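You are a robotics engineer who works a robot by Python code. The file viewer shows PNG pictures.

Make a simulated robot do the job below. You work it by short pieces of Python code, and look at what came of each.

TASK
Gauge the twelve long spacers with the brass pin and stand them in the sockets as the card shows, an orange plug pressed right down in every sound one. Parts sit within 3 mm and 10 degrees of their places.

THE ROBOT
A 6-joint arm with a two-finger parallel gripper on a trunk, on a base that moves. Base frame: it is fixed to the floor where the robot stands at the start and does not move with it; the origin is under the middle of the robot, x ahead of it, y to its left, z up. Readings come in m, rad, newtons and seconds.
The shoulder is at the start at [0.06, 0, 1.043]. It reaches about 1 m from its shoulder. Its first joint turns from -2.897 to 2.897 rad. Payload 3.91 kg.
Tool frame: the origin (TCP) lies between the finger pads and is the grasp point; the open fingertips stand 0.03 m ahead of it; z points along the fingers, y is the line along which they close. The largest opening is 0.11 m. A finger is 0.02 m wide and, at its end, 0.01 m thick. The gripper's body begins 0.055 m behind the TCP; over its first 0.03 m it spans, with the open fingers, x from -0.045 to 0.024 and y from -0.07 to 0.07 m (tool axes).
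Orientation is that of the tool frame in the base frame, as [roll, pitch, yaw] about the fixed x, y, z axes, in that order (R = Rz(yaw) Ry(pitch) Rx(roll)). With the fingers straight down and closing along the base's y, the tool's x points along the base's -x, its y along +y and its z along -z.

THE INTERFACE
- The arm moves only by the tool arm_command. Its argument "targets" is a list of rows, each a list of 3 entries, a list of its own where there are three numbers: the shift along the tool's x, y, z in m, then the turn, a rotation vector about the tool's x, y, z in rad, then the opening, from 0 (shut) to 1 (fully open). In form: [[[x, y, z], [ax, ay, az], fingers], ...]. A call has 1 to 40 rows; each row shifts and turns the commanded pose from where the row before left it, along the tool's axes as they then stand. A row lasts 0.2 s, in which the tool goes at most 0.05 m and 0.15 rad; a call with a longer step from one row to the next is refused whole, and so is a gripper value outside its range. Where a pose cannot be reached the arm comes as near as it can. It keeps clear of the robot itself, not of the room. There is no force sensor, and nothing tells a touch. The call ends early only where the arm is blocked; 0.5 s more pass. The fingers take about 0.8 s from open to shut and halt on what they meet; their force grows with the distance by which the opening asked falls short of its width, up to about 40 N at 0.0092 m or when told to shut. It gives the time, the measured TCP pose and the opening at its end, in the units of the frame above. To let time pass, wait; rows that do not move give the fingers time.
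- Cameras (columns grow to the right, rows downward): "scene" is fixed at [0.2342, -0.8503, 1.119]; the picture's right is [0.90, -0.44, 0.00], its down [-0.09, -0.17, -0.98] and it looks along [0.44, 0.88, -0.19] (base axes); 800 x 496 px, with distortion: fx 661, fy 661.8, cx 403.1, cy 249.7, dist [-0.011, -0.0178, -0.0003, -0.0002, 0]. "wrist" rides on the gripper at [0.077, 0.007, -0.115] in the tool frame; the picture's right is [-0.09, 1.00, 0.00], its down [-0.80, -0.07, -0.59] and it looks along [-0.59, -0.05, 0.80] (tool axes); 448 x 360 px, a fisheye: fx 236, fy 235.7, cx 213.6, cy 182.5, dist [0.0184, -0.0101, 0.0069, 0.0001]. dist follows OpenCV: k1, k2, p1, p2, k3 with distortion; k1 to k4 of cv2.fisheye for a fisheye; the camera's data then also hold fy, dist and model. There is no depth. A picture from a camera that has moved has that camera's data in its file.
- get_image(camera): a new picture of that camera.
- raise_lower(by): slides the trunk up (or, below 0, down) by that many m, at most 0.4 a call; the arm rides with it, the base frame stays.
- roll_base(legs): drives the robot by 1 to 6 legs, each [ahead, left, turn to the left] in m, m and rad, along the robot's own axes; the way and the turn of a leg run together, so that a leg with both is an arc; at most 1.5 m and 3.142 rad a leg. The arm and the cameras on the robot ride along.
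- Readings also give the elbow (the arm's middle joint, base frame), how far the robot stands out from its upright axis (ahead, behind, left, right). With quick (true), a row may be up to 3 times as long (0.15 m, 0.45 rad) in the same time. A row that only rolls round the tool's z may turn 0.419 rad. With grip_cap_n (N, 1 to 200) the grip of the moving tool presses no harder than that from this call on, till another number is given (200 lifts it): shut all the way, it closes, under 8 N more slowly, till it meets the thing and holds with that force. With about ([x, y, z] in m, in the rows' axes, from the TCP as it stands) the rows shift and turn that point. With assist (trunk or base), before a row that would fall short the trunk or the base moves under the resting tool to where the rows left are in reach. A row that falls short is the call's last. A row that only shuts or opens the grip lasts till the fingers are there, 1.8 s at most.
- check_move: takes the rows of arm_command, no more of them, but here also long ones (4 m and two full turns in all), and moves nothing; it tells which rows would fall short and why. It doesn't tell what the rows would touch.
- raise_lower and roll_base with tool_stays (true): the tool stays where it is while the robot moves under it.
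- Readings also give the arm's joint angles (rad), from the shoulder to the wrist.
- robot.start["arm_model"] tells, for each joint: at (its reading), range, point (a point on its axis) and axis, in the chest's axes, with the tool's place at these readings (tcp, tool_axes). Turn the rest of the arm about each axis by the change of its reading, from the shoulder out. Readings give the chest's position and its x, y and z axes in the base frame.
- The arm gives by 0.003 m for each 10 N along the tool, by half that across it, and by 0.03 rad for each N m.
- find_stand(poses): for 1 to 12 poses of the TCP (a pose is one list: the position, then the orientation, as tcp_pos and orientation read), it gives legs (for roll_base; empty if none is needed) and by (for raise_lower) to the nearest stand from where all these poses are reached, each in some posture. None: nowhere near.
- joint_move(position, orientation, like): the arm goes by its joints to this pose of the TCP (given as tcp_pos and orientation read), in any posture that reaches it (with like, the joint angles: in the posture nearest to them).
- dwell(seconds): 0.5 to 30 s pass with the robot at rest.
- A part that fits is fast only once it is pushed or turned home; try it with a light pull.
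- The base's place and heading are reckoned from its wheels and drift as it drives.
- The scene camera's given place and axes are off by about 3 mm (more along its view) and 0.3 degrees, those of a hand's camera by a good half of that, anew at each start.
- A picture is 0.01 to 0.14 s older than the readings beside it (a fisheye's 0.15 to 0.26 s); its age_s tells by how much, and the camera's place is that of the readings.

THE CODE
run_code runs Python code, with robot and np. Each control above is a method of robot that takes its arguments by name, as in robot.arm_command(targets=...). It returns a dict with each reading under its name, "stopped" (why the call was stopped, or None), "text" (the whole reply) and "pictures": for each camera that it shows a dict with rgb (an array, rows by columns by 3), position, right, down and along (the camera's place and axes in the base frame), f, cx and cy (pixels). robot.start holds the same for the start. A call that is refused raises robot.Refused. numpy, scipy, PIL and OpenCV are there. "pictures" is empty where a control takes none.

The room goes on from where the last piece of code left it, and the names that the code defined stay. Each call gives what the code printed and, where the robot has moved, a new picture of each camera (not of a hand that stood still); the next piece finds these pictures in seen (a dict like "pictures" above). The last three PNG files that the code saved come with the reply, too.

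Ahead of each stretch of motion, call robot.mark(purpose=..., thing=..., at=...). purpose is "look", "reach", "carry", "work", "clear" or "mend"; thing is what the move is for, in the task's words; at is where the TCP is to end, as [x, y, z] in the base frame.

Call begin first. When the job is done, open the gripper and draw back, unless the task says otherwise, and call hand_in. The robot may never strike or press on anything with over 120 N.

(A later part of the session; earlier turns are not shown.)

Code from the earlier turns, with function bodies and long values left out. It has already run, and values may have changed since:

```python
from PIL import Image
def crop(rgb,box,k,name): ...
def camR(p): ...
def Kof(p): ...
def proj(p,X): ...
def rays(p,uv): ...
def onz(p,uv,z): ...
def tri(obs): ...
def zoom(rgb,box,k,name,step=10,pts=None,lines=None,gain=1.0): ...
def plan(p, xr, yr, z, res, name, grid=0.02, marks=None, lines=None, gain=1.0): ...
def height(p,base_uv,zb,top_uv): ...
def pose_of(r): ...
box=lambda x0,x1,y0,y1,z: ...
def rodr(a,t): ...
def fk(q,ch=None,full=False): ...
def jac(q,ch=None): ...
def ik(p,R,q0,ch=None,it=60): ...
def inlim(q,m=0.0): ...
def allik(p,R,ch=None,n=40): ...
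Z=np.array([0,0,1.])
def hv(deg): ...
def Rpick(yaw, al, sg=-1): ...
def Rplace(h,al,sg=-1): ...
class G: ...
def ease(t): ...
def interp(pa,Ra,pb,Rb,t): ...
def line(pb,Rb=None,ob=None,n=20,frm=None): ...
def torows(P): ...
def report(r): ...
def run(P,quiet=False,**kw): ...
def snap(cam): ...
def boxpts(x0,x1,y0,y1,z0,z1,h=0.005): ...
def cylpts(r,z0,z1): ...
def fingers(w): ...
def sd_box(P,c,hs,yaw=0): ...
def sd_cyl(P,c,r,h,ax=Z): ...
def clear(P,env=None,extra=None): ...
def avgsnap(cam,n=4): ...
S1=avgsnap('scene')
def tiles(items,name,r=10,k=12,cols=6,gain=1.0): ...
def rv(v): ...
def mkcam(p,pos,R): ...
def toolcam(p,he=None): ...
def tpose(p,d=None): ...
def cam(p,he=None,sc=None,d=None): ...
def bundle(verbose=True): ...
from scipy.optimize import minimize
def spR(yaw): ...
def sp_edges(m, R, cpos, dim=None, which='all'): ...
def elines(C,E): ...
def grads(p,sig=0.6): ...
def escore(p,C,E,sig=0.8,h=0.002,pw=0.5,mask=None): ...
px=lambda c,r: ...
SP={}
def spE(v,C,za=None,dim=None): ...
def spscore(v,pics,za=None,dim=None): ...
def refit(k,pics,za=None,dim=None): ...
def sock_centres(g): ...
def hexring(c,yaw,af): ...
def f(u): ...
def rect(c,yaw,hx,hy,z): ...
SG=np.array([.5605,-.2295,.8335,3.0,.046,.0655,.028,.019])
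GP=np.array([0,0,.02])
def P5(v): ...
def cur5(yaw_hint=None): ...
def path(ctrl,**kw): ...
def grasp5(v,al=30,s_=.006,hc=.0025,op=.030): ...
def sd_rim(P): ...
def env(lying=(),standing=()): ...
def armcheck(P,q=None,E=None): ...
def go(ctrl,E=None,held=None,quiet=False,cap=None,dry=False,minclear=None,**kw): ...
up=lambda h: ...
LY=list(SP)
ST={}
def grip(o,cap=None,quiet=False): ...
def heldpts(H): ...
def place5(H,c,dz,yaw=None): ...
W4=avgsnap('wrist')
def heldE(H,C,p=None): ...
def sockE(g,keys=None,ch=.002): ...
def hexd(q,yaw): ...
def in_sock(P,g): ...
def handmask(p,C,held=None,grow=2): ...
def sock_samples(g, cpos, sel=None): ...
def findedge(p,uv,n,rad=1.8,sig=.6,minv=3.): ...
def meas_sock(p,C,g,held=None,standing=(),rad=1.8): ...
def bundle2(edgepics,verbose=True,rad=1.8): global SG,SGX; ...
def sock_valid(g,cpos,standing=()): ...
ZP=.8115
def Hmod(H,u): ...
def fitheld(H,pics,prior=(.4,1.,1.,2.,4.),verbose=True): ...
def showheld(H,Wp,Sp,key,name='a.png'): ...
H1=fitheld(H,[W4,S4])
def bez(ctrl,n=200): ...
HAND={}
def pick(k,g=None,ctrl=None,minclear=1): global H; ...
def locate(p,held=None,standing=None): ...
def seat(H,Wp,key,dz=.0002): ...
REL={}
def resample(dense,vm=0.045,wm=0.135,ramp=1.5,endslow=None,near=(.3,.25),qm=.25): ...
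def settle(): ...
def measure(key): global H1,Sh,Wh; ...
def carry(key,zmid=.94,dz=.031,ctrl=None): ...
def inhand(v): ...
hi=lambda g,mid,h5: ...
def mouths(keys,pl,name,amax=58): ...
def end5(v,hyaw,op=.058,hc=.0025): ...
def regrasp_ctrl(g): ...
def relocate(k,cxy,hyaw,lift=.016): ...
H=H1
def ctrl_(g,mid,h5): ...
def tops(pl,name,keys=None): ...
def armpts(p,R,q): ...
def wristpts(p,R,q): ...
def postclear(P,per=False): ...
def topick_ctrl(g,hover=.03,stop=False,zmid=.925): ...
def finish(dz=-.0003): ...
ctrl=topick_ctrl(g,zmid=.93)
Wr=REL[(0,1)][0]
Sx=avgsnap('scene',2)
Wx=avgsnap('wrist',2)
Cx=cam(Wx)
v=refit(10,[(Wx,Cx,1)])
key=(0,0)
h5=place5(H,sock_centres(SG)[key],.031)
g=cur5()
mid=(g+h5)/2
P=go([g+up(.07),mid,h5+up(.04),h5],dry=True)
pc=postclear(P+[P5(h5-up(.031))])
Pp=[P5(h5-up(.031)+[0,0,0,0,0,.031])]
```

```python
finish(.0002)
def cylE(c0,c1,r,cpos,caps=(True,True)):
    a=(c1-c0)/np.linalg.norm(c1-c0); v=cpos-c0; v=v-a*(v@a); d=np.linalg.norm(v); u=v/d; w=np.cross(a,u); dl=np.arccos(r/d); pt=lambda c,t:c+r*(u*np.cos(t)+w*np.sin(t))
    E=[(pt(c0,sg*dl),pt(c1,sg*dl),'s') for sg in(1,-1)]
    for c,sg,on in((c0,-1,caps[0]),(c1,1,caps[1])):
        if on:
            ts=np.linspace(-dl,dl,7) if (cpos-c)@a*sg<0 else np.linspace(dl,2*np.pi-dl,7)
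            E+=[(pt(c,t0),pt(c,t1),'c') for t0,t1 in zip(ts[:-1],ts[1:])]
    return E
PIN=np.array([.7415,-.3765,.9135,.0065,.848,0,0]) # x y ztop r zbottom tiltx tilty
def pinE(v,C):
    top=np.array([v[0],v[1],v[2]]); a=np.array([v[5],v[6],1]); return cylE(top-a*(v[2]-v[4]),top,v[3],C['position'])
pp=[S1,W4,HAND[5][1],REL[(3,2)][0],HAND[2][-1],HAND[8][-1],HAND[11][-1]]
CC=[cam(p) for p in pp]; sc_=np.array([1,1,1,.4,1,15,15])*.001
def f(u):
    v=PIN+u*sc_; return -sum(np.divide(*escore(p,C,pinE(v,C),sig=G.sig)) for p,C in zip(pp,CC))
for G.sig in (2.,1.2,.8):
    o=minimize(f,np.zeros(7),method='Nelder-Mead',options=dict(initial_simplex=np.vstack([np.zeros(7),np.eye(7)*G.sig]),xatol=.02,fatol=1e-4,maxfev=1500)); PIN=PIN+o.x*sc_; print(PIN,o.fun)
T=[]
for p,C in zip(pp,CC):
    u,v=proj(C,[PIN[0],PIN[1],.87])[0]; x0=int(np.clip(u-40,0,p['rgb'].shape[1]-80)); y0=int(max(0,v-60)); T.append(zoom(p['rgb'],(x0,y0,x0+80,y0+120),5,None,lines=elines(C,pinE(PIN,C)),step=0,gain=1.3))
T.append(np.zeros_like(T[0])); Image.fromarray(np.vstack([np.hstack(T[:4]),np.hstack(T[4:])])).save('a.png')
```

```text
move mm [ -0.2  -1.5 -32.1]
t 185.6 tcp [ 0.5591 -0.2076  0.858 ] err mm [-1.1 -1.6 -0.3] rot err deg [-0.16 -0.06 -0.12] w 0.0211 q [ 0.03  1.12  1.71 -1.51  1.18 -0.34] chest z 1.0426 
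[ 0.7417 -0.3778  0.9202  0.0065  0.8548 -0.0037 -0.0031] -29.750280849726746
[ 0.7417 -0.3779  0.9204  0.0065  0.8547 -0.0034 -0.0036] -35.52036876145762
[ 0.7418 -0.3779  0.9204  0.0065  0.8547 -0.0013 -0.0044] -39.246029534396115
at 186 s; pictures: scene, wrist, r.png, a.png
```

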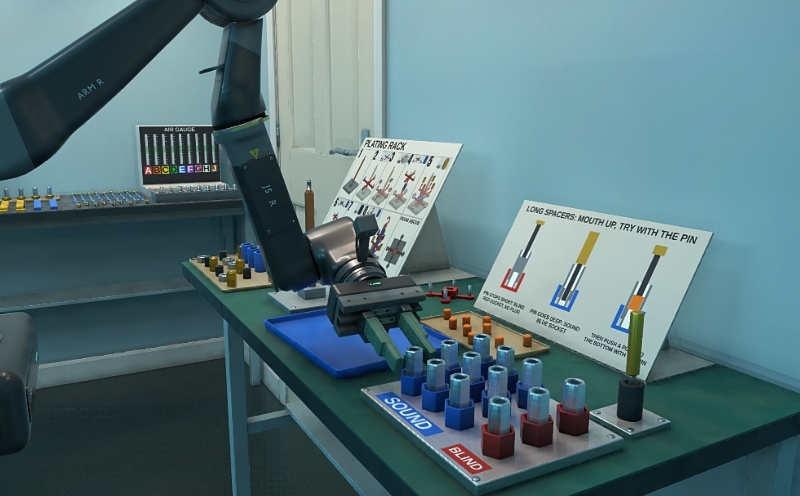

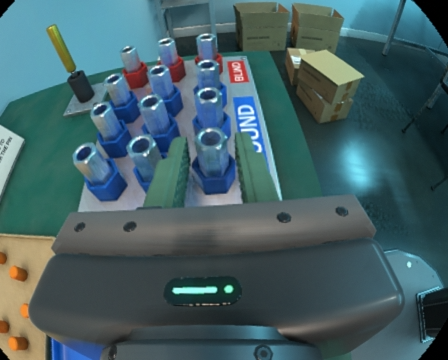

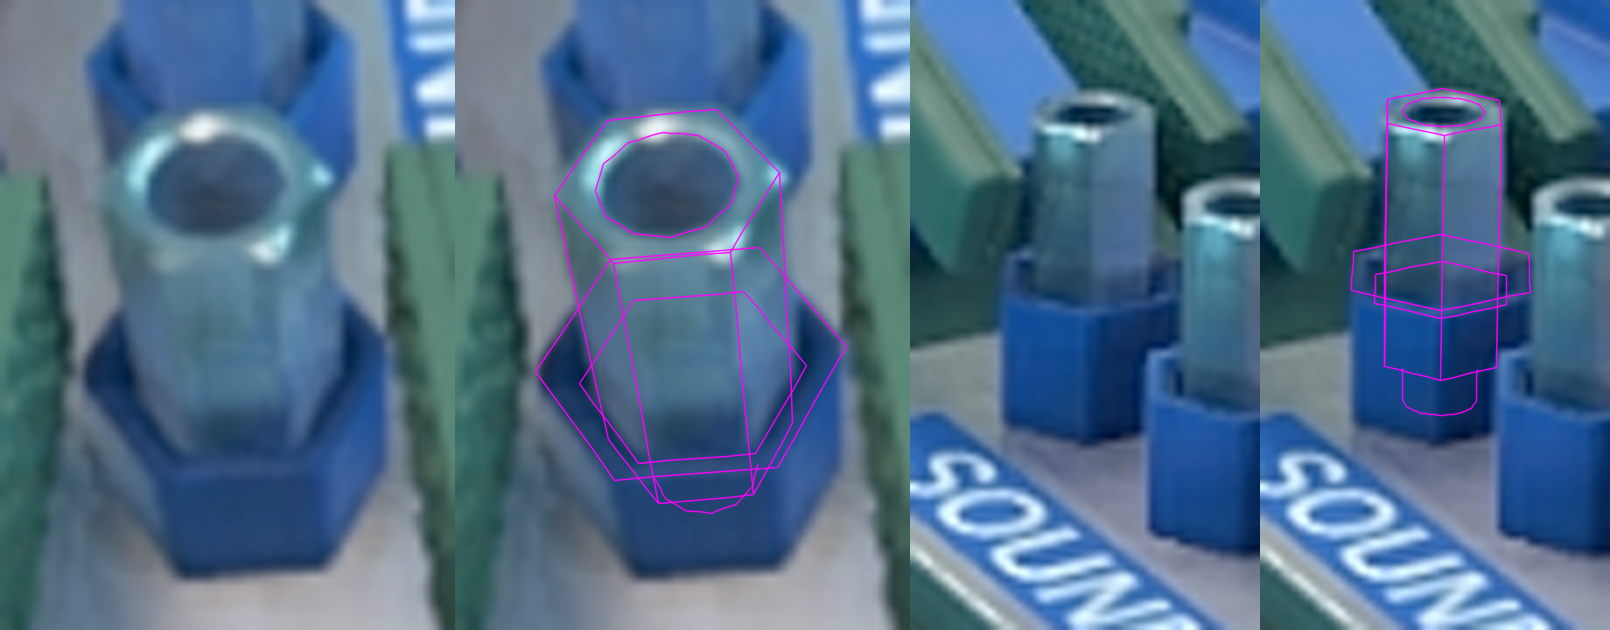

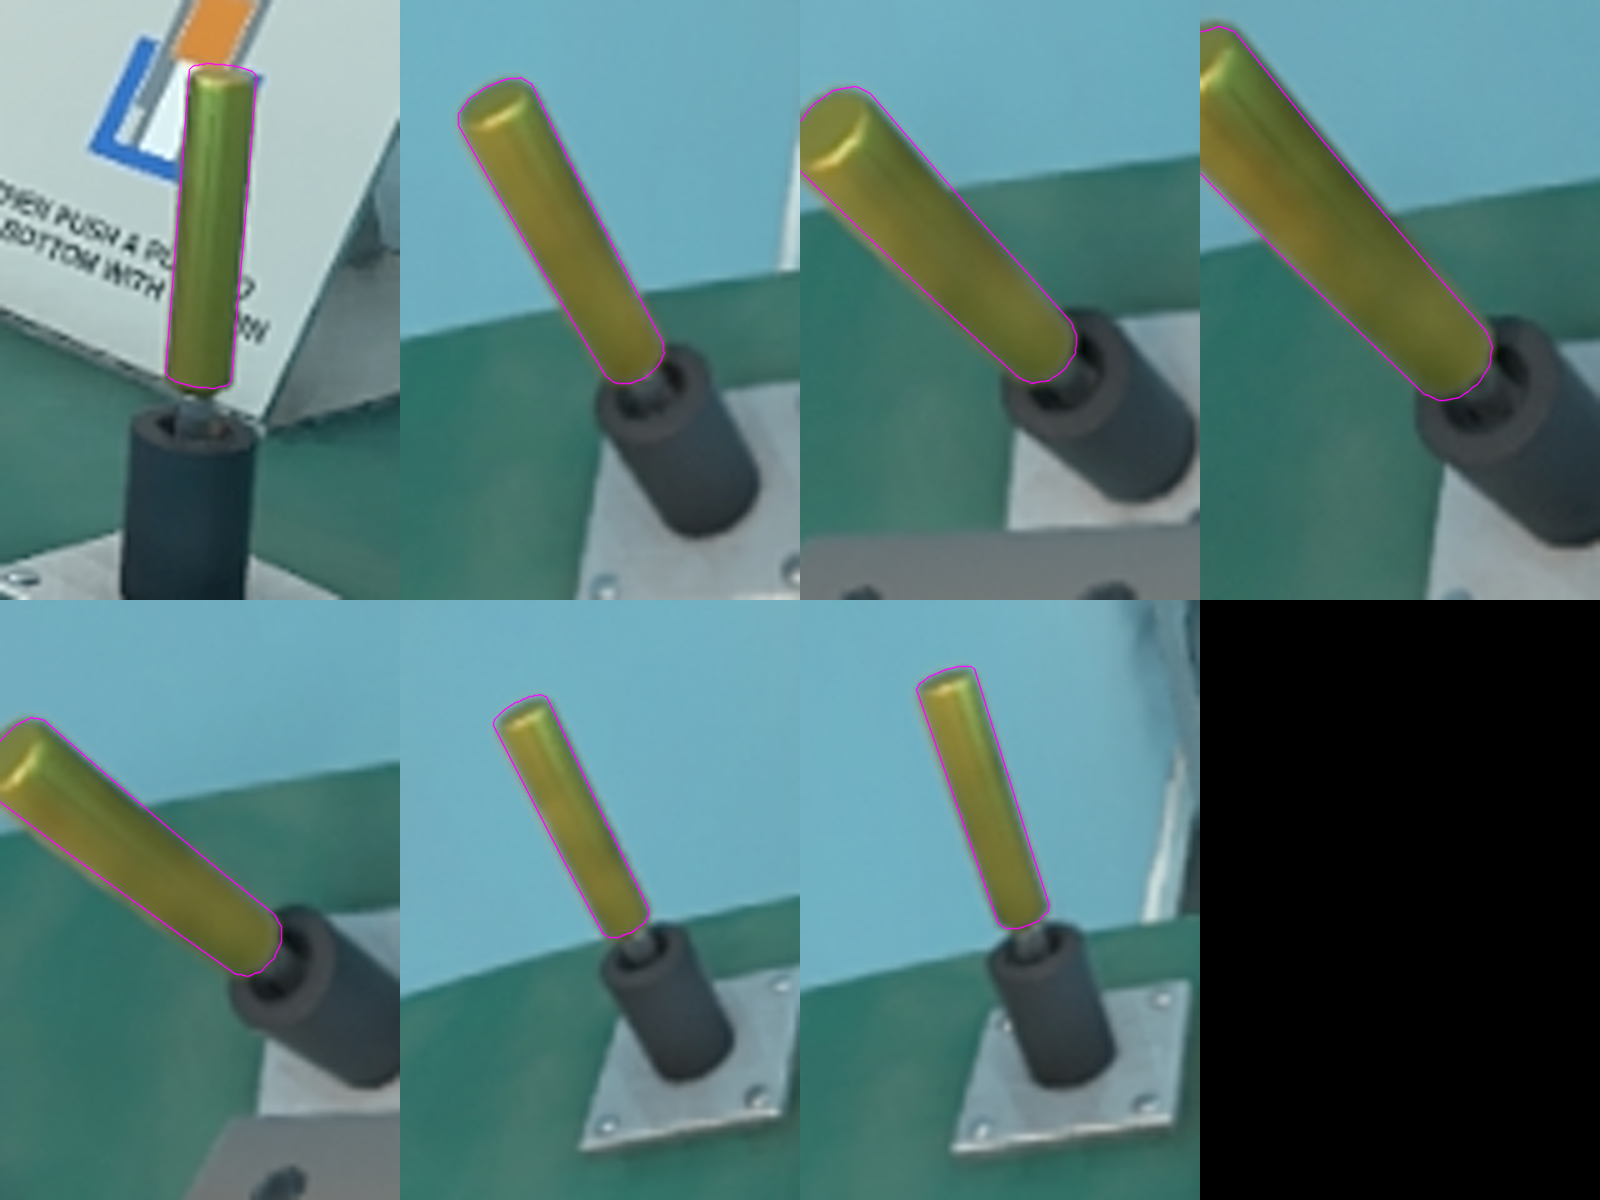

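```python
def env2(pin=True):
    E=env([],ST); E.pop('pin')
    E['holder']=lambda P:sd_cyl(P,np.array([PIN[0],PIN[1],.8255]),.0125,.0205)
    if pin: E['pin']=lambda P:sd_cyl(P,np.array([PIN[0],PIN[1],.883]),.007,.038)
    return E
for th in (0,-10,-15):
  for z in (.878,.95):
    p,R,o=P5([PIN[0],PIN[1],z,92.6,th,.03]); q,ok=ik(p,R,[.4,1.1,0,.9,0,1.2,-2.]); print(th,z,ok,q)
gp=np.array([PIN[0],PIN[1],.878,92.6,0,.028]); c=cur5()
ctrl=[c+up(.05)+[0,.015,0,0,2,0],np.array([.66,-.29,.975,92.6,-25,.028]),gp+up(.085),gp+up(.05),gp]
P=go(ctrl,env2(),dry=True); print(robot.check_move(targets=torows(P))['text'])
# mouths of the standing spacers
def standE(key,xy,C,dyaw=0,ztop=None):
    m=np.array([xy[0],xy[1],ztop or ZT]); a=-Z; u=hv(SG[3]+dyaw); R=np.stack([u,np.cross(a,u),a],1)
    E=sp_edges(m,R,C['position']); out=[]
    for A,B,k in E:
        if k in('mouth','bore'): out.append((A,B,k))
        elif k in('sil','in'): out.append((A,A+(B-A)*.5,k))
    return out
ZT=ZP+.0495
Sx=REL[(0,0)][1];Wx=REL[(0,0)][0]
zoom(Sx['rgb'],(390,325,600,465),7,'a.png',lines=sum([elines(cam(Sx),standE(k,c,cam(Sx))) for k,c in sock_centres(SG).items()],[]))
```

```text
0 0.878 True [ 0.4211  1.4174  0.      0.1669 -0.0009  1.5574 -2.0373]
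0 0.95 True [ 0.421   1.3834  0.      0.041  -0.0009  1.7173 -2.0374]
-10 0.878 True [ 0.3762  1.3361  0.      0.3818 -0.1639  1.3546 -1.9628]
-10 0.95 True [ 0.3761  1.2782  0.      0.302  -0.1605  1.4905 -1.9851]
-15 0.878 True [ 0.3545  1.3093  0.      0.468  -0.2533  1.2697 -1.9067]
-15 0.95 True [ 0.3542  1.2448  0.      0.3992 -0.2453  1.3991 -1.9403]
clear {'standing/fing': (2.0, 1), 'pin/fing': (6.7, 11), 'sockets/fing': (8.3, 0)} {'n': 15, 'maxstep': [0.06, 0.13, 0.25, 0.21, 0.16, 0.25], 'lim': 0.1, 'j6min': 0.93, 'arm': {}}
every row is in reach
at 186 s; pictures: scene, wrist, a.png
```

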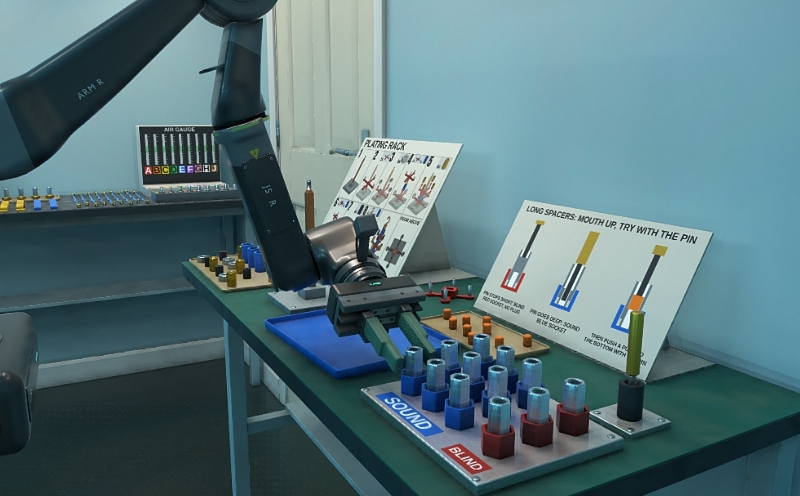

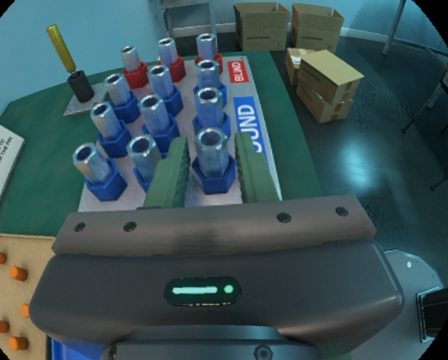

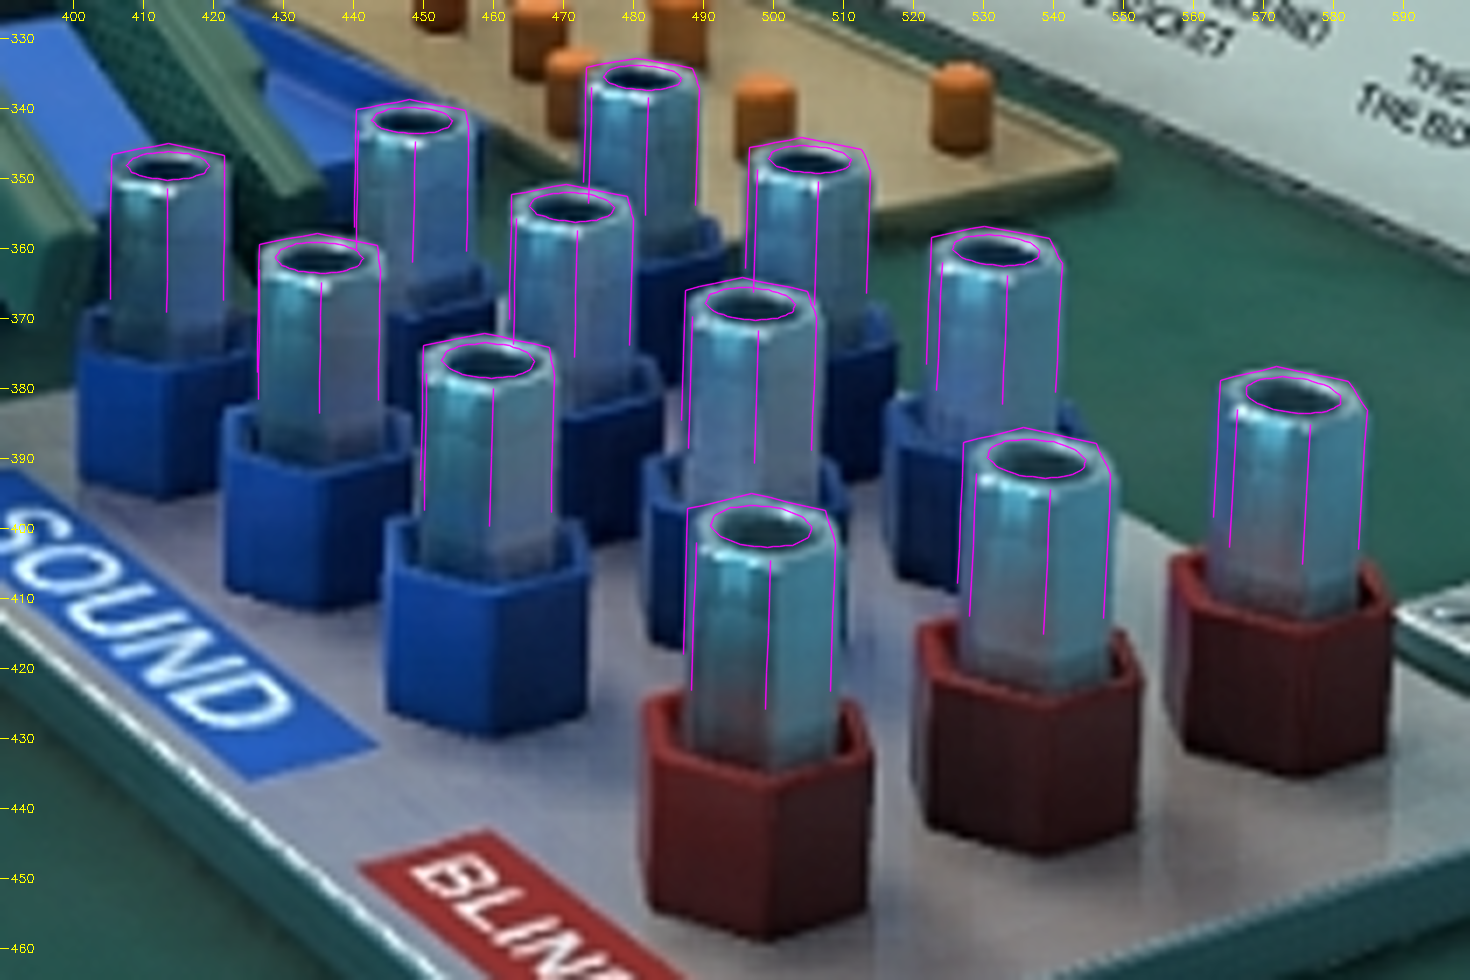

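```python
PY,PT_=5.,15.
RP=Rpick(PY,PT_)
gp=np.array([*(np.array([PIN[0],PIN[1],.886])+RP[:,2]*.008),PY,PT_,.030]); c=cur5(); bk=np.r_[-hv(PY),0,0,0]
ctrl=[c+up(.055)+[0,.02,0,0,2,0],np.array([.60,-.27,.965,55,-25,.030]),gp+up(.06)+bk*.07,gp+up(.025)+bk*.03,gp]
robot.mark(purpose='reach',thing='brass pin',at=P5(gp)[0].tolist())
P=go(ctrl,env2(),dry=True); print(robot.check_move(targets=torows(P))['text'])
q=ik(*P5(gp)[:2],[.4,1.2,0,.7,0,1.,0])[0]; print(q, ik(*P5(gp+up(.075))[:2],q)[0])
for k,cc in sock_centres(SG).items():
    if k in((0,0),(3,0),(0,2)): print(k,ik(*P5(gp+np.r_[cc[:2]-PIN[:2],.06,0,0,0])[:2],q)[0])
```

```text
clear {'standing/fing': (5.0, 0), 'pin/fing': (7.9, 18), 'sockets/fing': (8.2, 0)} {'n': 21, 'maxstep': [0.04, 0.07, 0.09, 0.18, 0.08, 0.15], 'lim': 0.5, 'j6min': 1.12, 'arm': {}}
every row is in reach
[ 0.4595  1.242   0.      0.5385  0.1476  1.1403 -0.5937] [ 0.4593  1.1685  0.      0.4788  0.1403  1.2722 -0.5731]
(0, 0) [ 0.3554  0.6879  0.      1.4747  0.1623  0.7481 -0.5491]
(0, 2) [ 0.2932  0.835   0.      1.1989  0.1251  0.8679 -0.45  ]
(3, 0) [ 0.6042  0.8577  0.      1.1385  0.203   0.9515 -0.7936]
at 186 s; pictures: scene, wrist
```

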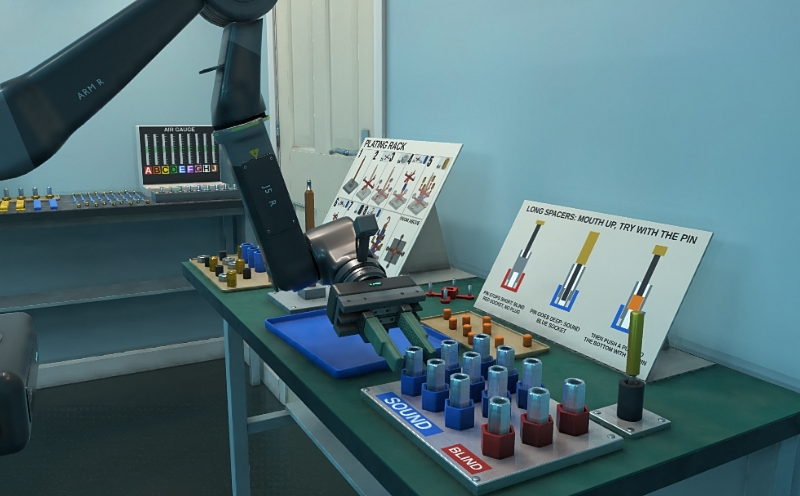

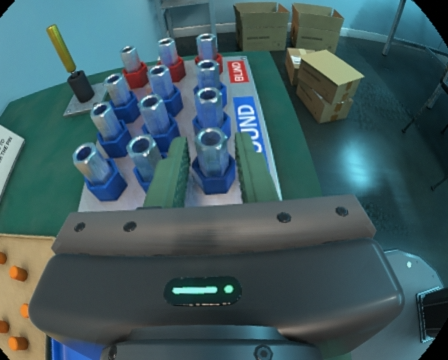

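```python
go(ctrl,env2(),minclear=2); settle()
Wa=avgsnap('wrist',3);Sa=avgsnap('scene',2); locate(Wa); Sa['d']=Wa['d']
grip(0,30)
Wb=avgsnap('wrist',3);Sb=avgsnap('scene',2); Wb['d']=Sb['d']=Wa['d']
Image.fromarray(np.hstack([zoom(p['rgb'],(165,70,255,210),6,None,lines=elines(cam(p),pinE(PIN,cam(p))),gain=1.3) for p in(Wa,Wb)]+[zoom(p['rgb'],(590,290,670,430),6,None,lines=elines(cam(p),pinE(PIN,cam(p))),gain=1.3) for p in (Sb,)])).save('a.png')
```

```text
clear {'standing/fing': (5.0, 0), 'pin/fing': (7.9, 18), 'sockets/fing': (8.2, 0)} {'n': 21, 'maxstep': [0.04, 0.07, 0.09, 0.18, 0.08, 0.15], 'lim': 0.5, 'j6min': 1.12, 'arm': {}}
t 191.1 tcp [ 0.7384 -0.3798  0.8974] err mm [-0.3 -1.6 -0.2] rot err deg [-0.19 -0.14  0.19] w 0.0313 q [ 0.46  1.23  0.55  0.15  1.13 -0.6 ] chest z 1.0416 
pose offset [ 0.31 -1.01 -0.22 -1.52 -0.87  1.93] n 24 rms 0.53
t 193.3 tcp [ 0.7394 -0.3812  0.8981] err mm [ 0.7 -3.   0.5] rot err deg [-0.04  0.21 -0.16] w 0.0132 q [ 0.46  1.24  0.54  0.15  1.14 -0.59] chest z 1.0416
at 193 s; pictures: scene, wrist, a.png
```

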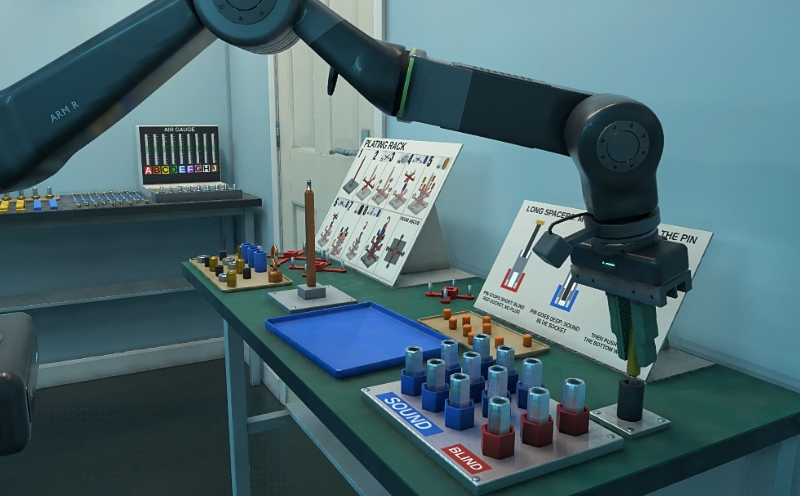

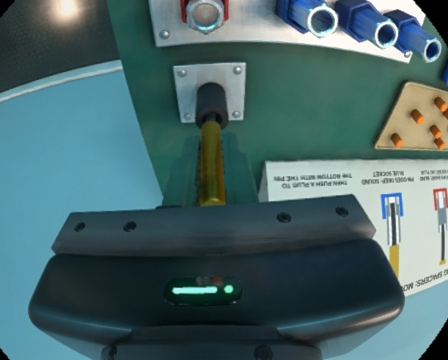

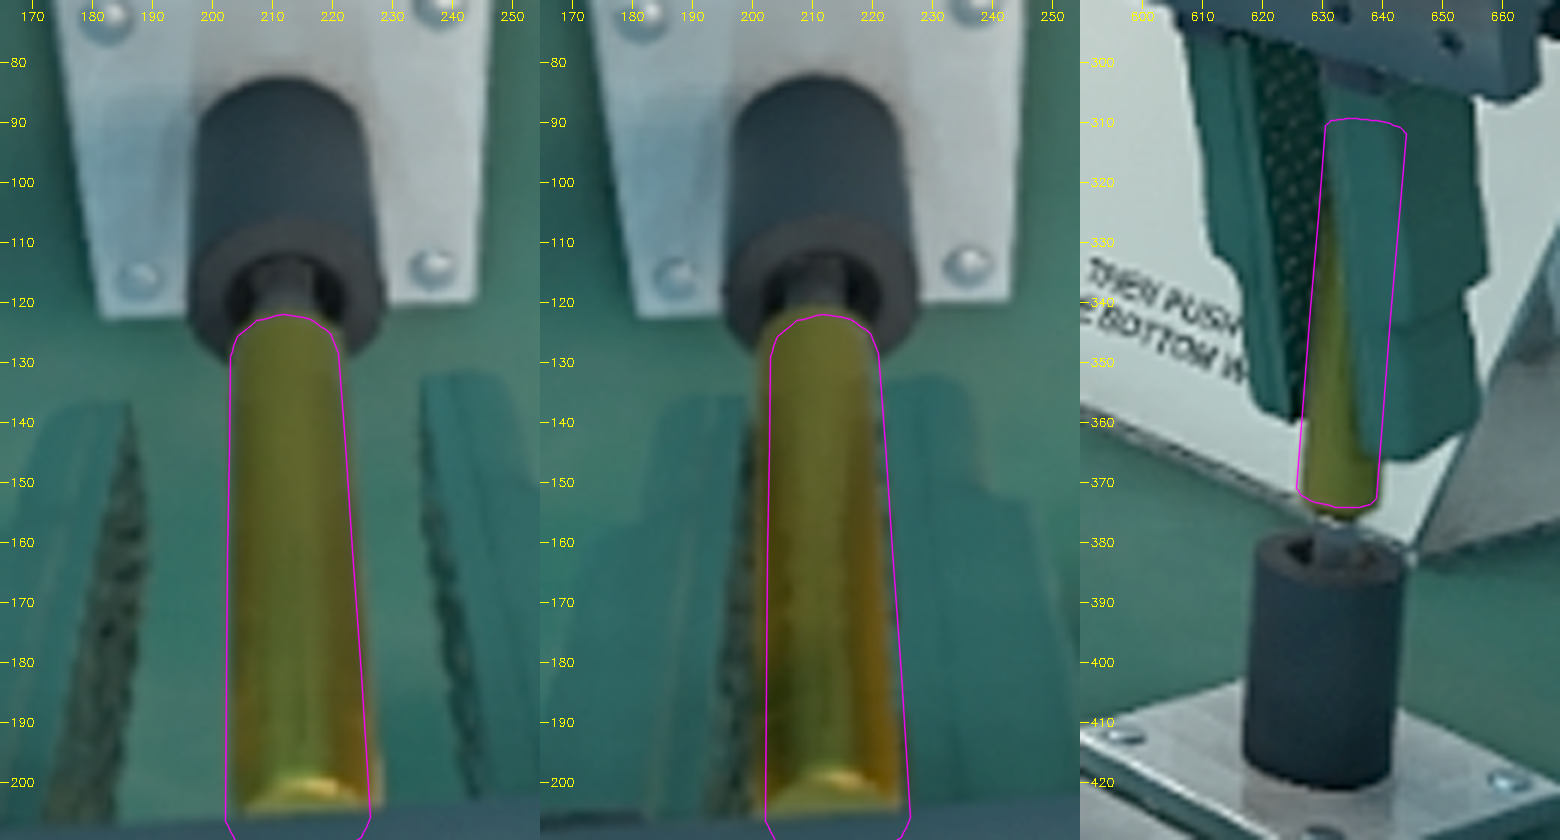

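```python
def pin_in_hand():
    tip=G.cR.T@(np.array([PIN[0],PIN[1],.8055])-G.cp); tip[1]=.0003; return tip,G.cR.T@Z
PH=pin_in_hand(); GP0=cur5(); GP0[5]=0
def pinpts(PH): 
    tip,a=PH; u=np.array([0,1.,0]); w=np.cross(a,u); return np.array([tip+a*h+r*(u*np.cos(t)+w*np.sin(t)) for h,r in[(x,.0035) for x in np.arange(0,.049,.006)]+[(.049,.0066),(.08,.0066),(.114,.0066)] for t in np.arange(0,6.28,.785)])
def pin5(tipw):
    p=np.array(tipw)-RP@PH[0]; return np.array([*(p+RP@GP),PY,PT_,0.])
SC=sock_centres(SG); MO={k:c[:2].copy() for k,c in SC.items()}
key=(3,2); h=pin5([*MO[key],ZT+.010]); c=cur5()
robot.mark(purpose='carry',thing='brass pin to the first spacer',at=P5(h)[0].tolist())
E=env2(False); E.pop('holder')
ctrl=[c+up(.04),c+up(.066),c+up(.078),h+up(.012),h]
P=go(ctrl,E,pinpts(PH),dry=True); print(np.array([p+R@PH[0] for p,R,o in P]))
```

```text
clear {'table/held': (6.7, 0), 'standing/held': (9.0, 7)} {'n': 8, 'maxstep': [0.02, 0.09, 0.13, 0.01, 0.06, 0.03], 'lim': 0.46, 'j6min': 1.09, 'arm': {}}
[[ 0.7418 -0.3776  0.8097]
 [ 0.7418 -0.3776  0.8297]
 [ 0.7418 -0.3776  0.8658]
 [ 0.7125 -0.3792  0.882 ]
 [ 0.6854 -0.3808  0.8816]
 [ 0.6702 -0.3817  0.879 ]
 [ 0.6615 -0.3821  0.8741]
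 [ 0.6605 -0.3822  0.871 ]]
at 193 s; pictures: none, as the robot has not moved
```

```python
go(ctrl,E,pinpts(PH),minclear=2,vm=.035); settle()
Wa=avgsnap('wrist',4);Sa=avgsnap('scene',4); locate(Wa,pinpts(PH)); Sa['d']=Wa['d']
RPIN=.0034
def heldpinE(PH,p,C,shaft=.047):
    tp,tR=tpose(p); tip=tp+tR@PH[0]; a=tR@PH[1]
    return cylE(tip,tip+a*shaft,RPIN,C['position'],(True,False))+cylE(tip+a*.0492,tip+a*(.10 if p['model']=='fisheye' else .058),.0066,C['position'],(True,False))
def showpin(Wp,Sp,key,name='a.png',PHx=None):
    PHx=PHx or PH; Cw,Cs=cam(Wp),cam(Sp); u,v=proj(Cs,[*MO[key],ZT+.022])[0]; uw,vw=proj(Cw,[*MO[key],ZT])[0]
    A=[zoom(Wp['rgb'],(round(uw)-22,round(vw)-25,round(uw)+22,round(vw)+55),9,None,lines=l,gain=1.3,step=0) for l in (None,elines(Cw,heldpinE(PHx,Wp,Cw)+standE(key,MO[key],Cw)))]
    B=[zoom(Sp['rgb'],(round(u)-20,round(v)-45,round(u)+20,round(v)+45),8,None,lines=l,gain=1.3,step=0) for l in (None,elines(Cs,heldpinE(PHx,Sp,Cs)+standE(key,MO[key],Cs)))]
    im=np.hstack(A+B)
    if name: Image.fromarray(im).save(name)
    return im
showpin(Wa,Sa,key);
```

```text
clear {'table/held': (7.1, 0), 'standing/held': (9.0, 7)} {'n': 8, 'maxstep': [0.02, 0.07, 0.13, 0.01, 0.06, 0.03], 'lim': 0.46, 'j6min': 1.09, 'arm': {}}
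t 195.8 tcp [ 0.6574 -0.3856  0.9641] err mm [-0.  -2.8  1. ] rot err deg [-0.16  0.2  -0.25] w 0.0132 q [ 0.52  1.    0.85  0.16  1.09 -0.67] chest z 1.0416 
pose offset [-0.2  -1.42  0.43 -1.74  2.48 -1.26] n 182 rms 0.37
at 196 s; pictures: scene, wrist, a.png
```

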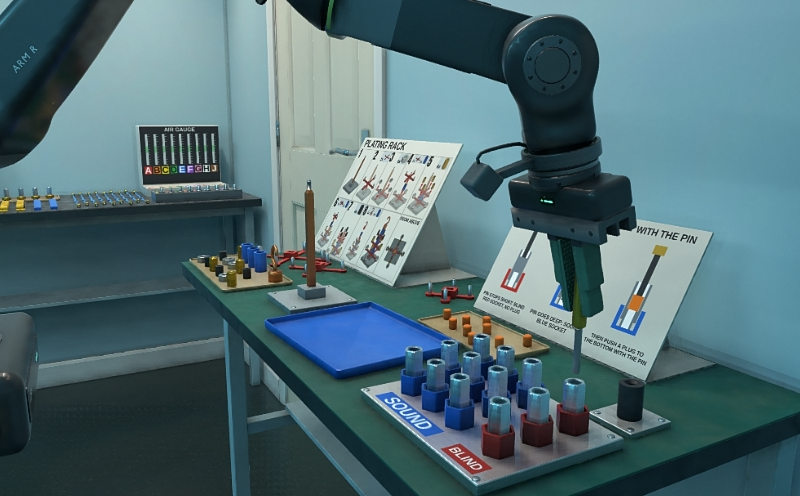

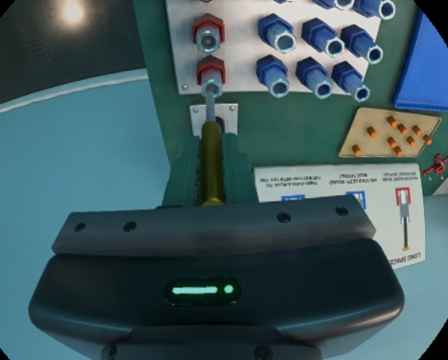

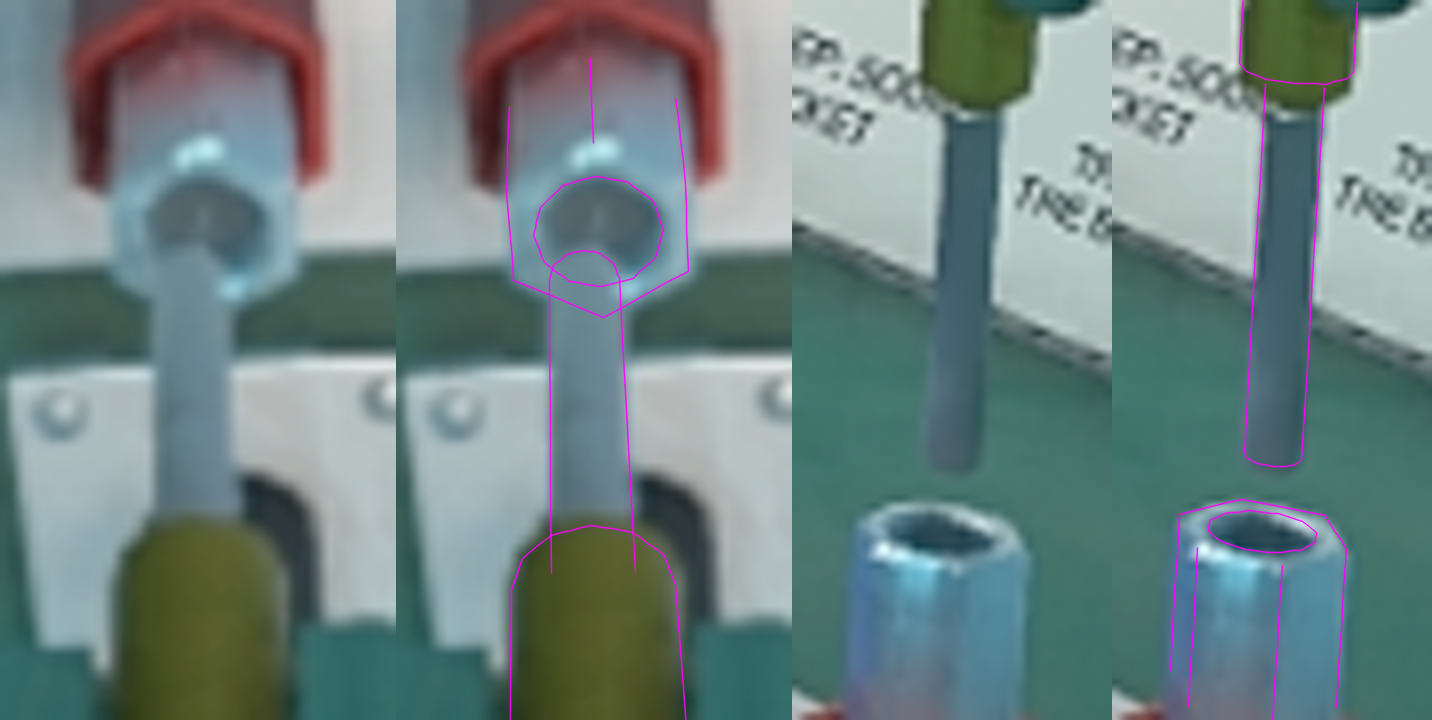

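```python
def heldpinE(PH,p,C):
    tp,tR=tpose(p); tip=tp+tR@PH[0]; a=tR@PH[1]
    return cylE(tip+a*.0003,tip+a*.040,RPIN,C['position'],(True,False))+cylE(tip+a*.0478,tip+a*(.10 if p['model']=='fisheye' else .058),.0066,C['position'],(True,False))
def fitpin(PH,pl):
    B=RP.T  # world axes in tool
    def mod(u): return PH[0]+B@(u[:3]*.001),(PH[1]+B@np.array([u[3],u[4],0])*.01)/np.linalg.norm(PH[1]+B@np.array([u[3],u[4],0])*.01)
    CC=[cam(p) for p in pl]
    f=lambda u:-sum(np.divide(*escore(p,C,heldpinE(mod(u),p,C))) for p,C in zip(pl,CC))+.02*np.sum(u**2)
    o=minimize(f,np.zeros(5),method='Nelder-Mead',options=dict(initial_simplex=np.vstack([np.zeros(5),np.eye(5)*.6]),xatol=.03,fatol=1e-4)); print('pin fit',np.round(o.x,2)); return mod(o.x)
PH=fitpin(PH,[Wa,Sa])
def fitmouth(key,pl,verbose=False):
    CC=[cam(p) for p in pl]; ms=[1.-handmask(p,C,p.get('hp'),1) for p,C in zip(pl,CC)]
    def f(u):
        t=0
        for p,C,m in zip(pl,CC,ms):
            a,b=escore(p,C,standE(key,MO[key]+u*.001,C),mask=m,h=.0015); t+=a/max(b,40)
        return -t+.05*np.sum((MO[key]+u*.001-SC[key][:2])**2)*1e6
    o=minimize(f,np.zeros(2),method='Nelder-Mead',options=dict(initial_simplex=np.vstack([np.zeros(2),np.eye(2)*.5]),xatol=.03,fatol=1e-4)); return MO[key]+o.x*.001
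Wa['hp']=Sa['hp']=pinpts(PH)
Wr=REL[(0,0)][0]; locate(Wr); Wq=HAND[10][-1]; Wq['hp']=heldpts(H)
for k in SC: MO[k]=fitmouth(k,[Wa,Sa,Wr,Wq]); print(k,np.round((MO[k]-SC[k][:2])*1000,2),end='; ')
def tipw(p): tp,tR=tpose(p); return tp+tR@PH[0]
print('\ntip - mouth',(tipw(Wa)-[*MO[key],ZT])*1000)
OFF=tipw(Wa)-(G.cp+G.cR@PH[0])
robot.mark(purpose='work',thing='brass pin, gauging a long spacer',at=P5(pin5([*MO[key],ZT-.014]))[0].tolist())
t=pin5(np.array([*MO[key],ZT-.014])-OFF); c=cur5(); m=t.copy(); m[2]=c[2]-.004
go([m,t+up(.008),t],vm=.006,ramp=1); settle(); report(G.last)
Wb=avgsnap('wrist',3);Sb=avgsnap('scene',3); locate(Wb,pinpts(PH)); Sb['d']=Wb['d']
print('tip - mouth',(tipw(Wb)-[*MO[key],ZT])*1000); fitpin(PH,[Wb,Sb])
showpin(Wb,Sb,key);
```

```text
pin fit [ 0.16  0.38 -1.07  0.21 -0.52]
pose offset [-0.3  -0.1   0.69  0.48 -2.55 -2.  ] n 150 rms 0.6
(0, 0) [-0.55 -0.17]; (0, 1) [0.29 0.03]; (0, 2) [-0.12  0.06]; (1, 0) [0.07 0.55]; (1, 1) [-0.14  0.34]; (1, 2) [-0.81 -0.81]; (2, 0) [0.21 1.09]; (2, 1) [-0.4  -0.49]; (2, 2) [-0.17 -0.1 ]; (3, 0) [ 0.24 -0.49]; (3, 1) [-0.37 -0.56]; (3, 2) [-0.29  0.21]; 
tip - mouth [ 0.0219 -1.4115  9.3448]
t 197.5 tcp [ 0.6574 -0.3832  0.9446] err mm [ 0.  -1.8  4.9] rot err deg [-0.37  0.01 -0.25] w 0.0132 q [ 0.52  1.01  0.87  0.17  1.04 -0.67] chest z 1.0424 
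t 198.0 tcp [ 0.6577 -0.3832  0.9446] err mm [ 0.3 -1.8  4.9] rot err deg [-0.38  0.13 -0.25] w 0.0132 q [ 0.52  1.02  0.86  0.16  1.05 -0.67] chest z 1.0422 
pose offset [-0.14 -1.89  3.8   0.39 -0.56 -2.73] n 182 rms 0.5
tip - mouth [  0.341   -0.2781 -10.6175]
pin fit [-0.11  0.02  1.45 -0.21 -0.09]
at 198 s; pictures: scene, wrist, a.png
```

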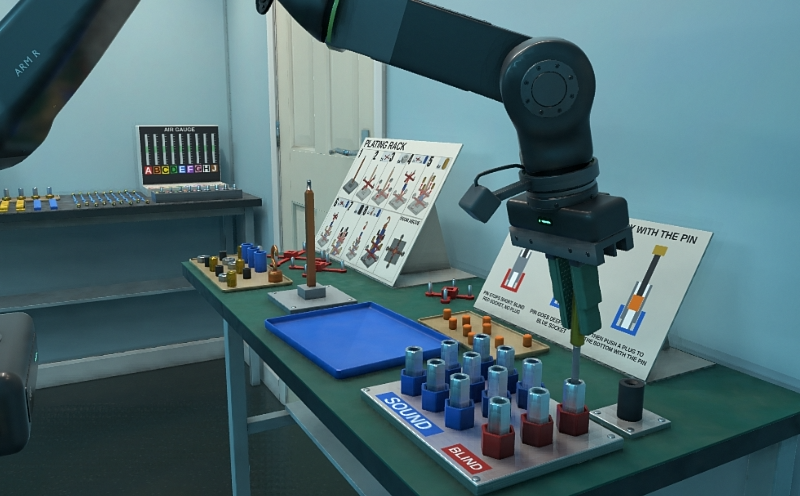

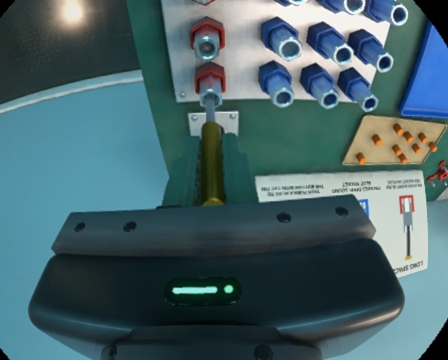

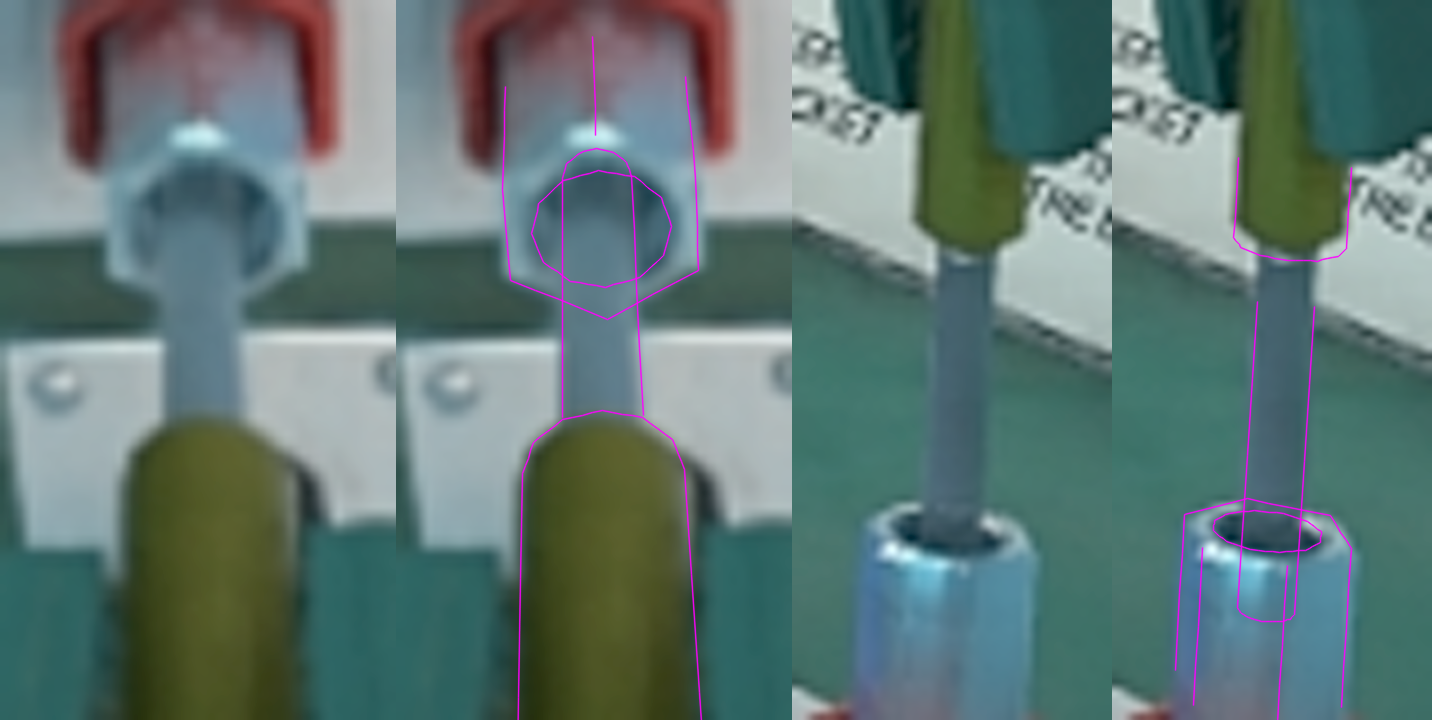

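```python
GA={(3,2):'blind'}
def hop_ctrl(key,depth,off,over=.009):
    c=cur5(); t=pin5(np.array([*MO[key],ZT-depth])-off); zt=t[2]+depth+over
    a=c.copy(); a[2]=zt-.006; a2=c.copy(); a2[2]=zt+.004; b2=t.copy(); b2[2]=zt+.004; b=t.copy(); b[2]=zt-.006
    return [a,a2,b2,b,t]
def tippath_ok(P,keys):
    # pin tip must be above the mouths, or within 2.5 mm of a bore's axis
    pts=[G.cp+G.cR@PH[0]+OFF]+[p+R@PH[0]+OFF for p,R,o in P]; bad=0
    for a,b in zip(pts[:-1],pts[1:]):
        for t in np.linspace(0,1,8):
            x=a+(b-a)*t; d=min(np.hypot(*(x[:2]-MO[k])) for k in keys)
            if x[2]<ZT+.004: bad=max(bad,d)
    return bad
def hop(key,depth,prev,vend=.008):
    ctrl=hop_ctrl(key,min(depth,0.0)-.003,OFF); dense=[P5(v) for v in bez([cur5()]+ctrl)]
    P=resample(dense,vm=.022,near=(.35,.25),ramp=1,endslow=.01)
    t=pin5(np.array([*MO[key],ZT-depth])-OFF); P+=resample([P5(v) for v in np.linspace(ctrl[-1],t,20)],vm=vend,ramp=.01,endslow=1.5)
    bad=tippath_ok(P,[key,prev]); assert bad<.0025,bad
    run(P,quiet=True)
def look(key,name=None):
    global OFF
    Wb=avgsnap('wrist',2);Sb=avgsnap('scene',2); locate(Wb,pinpts(PH)); Sb['d']=Wb['d']
    sh=G.last['tcp_pos'][2]-G.cp[2]; e=(tipw(Wb)-[*MO[key],ZT])*1000
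    print(key,'hand short by %.1f mm;'%(sh*1000),'tip - mouth by picture',np.round(e,1))
    return sh,Wb,Sb,showpin(Wb,Sb,key,name)
OFF=np.array([0,-.0013,.0003]); ims=[]; prev=(3,2)
for key in ((3,1),(3,0)):
    robot.mark(purpose='work',thing='brass pin, gauging a long spacer',at=P5(pin5([*MO[key],ZT-.014]))[0].tolist())
    hop(key,.0145,prev); sh,Wb,Sb,im=look(key); ims.append(im); prev=key
    if sh<.0025: break
    GA[key]='blind'
Image.fromarray(np.vstack(ims)).save('a.png')
```

```text
Traceback (most recent call last):
  File "code72", line 30, in <module>
    hop(key,.0145,prev); sh,Wb,Sb,im=look(key); ims.append(im); prev=key
    ~~~^^^^^^^^^^^^^^^^
  File "code72", line 19, in hop
    bad=tippath_ok(P,[key,prev]); assert bad<.0025,bad
                                         ^^^^^^^^^
AssertionError: 0.003951132137745844
at 198 s; pictures: none, as the robot has not moved
```

```python
def arch(a,b,h,n=60):
    t=np.linspace(0,np.pi,n); V=a+np.outer((1-np.cos(t))/2,b-a); V[:,2]+=h*np.sin(t)**.7; return V
def hop(key,depth,prev,vend=.008):
    c=cur5(); t=pin5(np.array([*MO[key],ZT-depth])-OFF); z0=t[2]+depth+.005; a=c.copy(); a[2]=max(z0,c[2]); b=t.copy(); b[2]=z0
    V=np.vstack([np.linspace(c,a,20)[:-1],arch(a,b,.011)]); 
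    sp=np.r_[np.full(19,.018),np.full(60,.016),np.full(30,vend)]; V=np.vstack([V,np.linspace(b,t,31)[1:]])
    d=np.r_[0,np.cumsum(np.linalg.norm(np.diff(V[:,:3],axis=0),axis=1)/sp[1:]+1e-9)]; n=int(np.ceil(d[-1]+.8)); w=np.ones(n); w[0]=.7; w[-1]=.5; ss=np.cumsum(w)/w.sum()*d[-1]
    P=[P5([np.interp(x,d,V[:,j]) for j in range(6)]) for x in ss]
    bad=tippath_ok(P,[key,prev]); assert bad<.0018,bad
    run(P,quiet=True)
ims=[]; prev=(3,2)
for key in ((3,1),(3,0)):
    robot.mark(purpose='work',thing='brass pin, gauging a long spacer',at=P5(pin5([*MO[key],ZT-.014]))[0].tolist())
    hop(key,.0145,prev); sh,Wb,Sb,im=look(key); ims.append(im); prev=key
    if sh<.0025: break
    GA[key]='blind'
Image.fromarray(np.vstack(ims)).save('a.png')
```

```text
pose offset [-0.51 -1.37  3.07  2.3  -2.26 -0.24] n 246 rms 0.54
(3, 1) hand short by 5.6 mm; tip - mouth by picture [ -0.3   0.1 -11.7]
pose offset [-0.54 -1.44  3.11  0.63 -2.42 -1.85] n 209 rms 0.52
(3, 0) hand short by 5.4 mm; tip - mouth by picture [ -0.3  -0.1 -11.7]
at 202 s; pictures: scene, wrist, a.png
```

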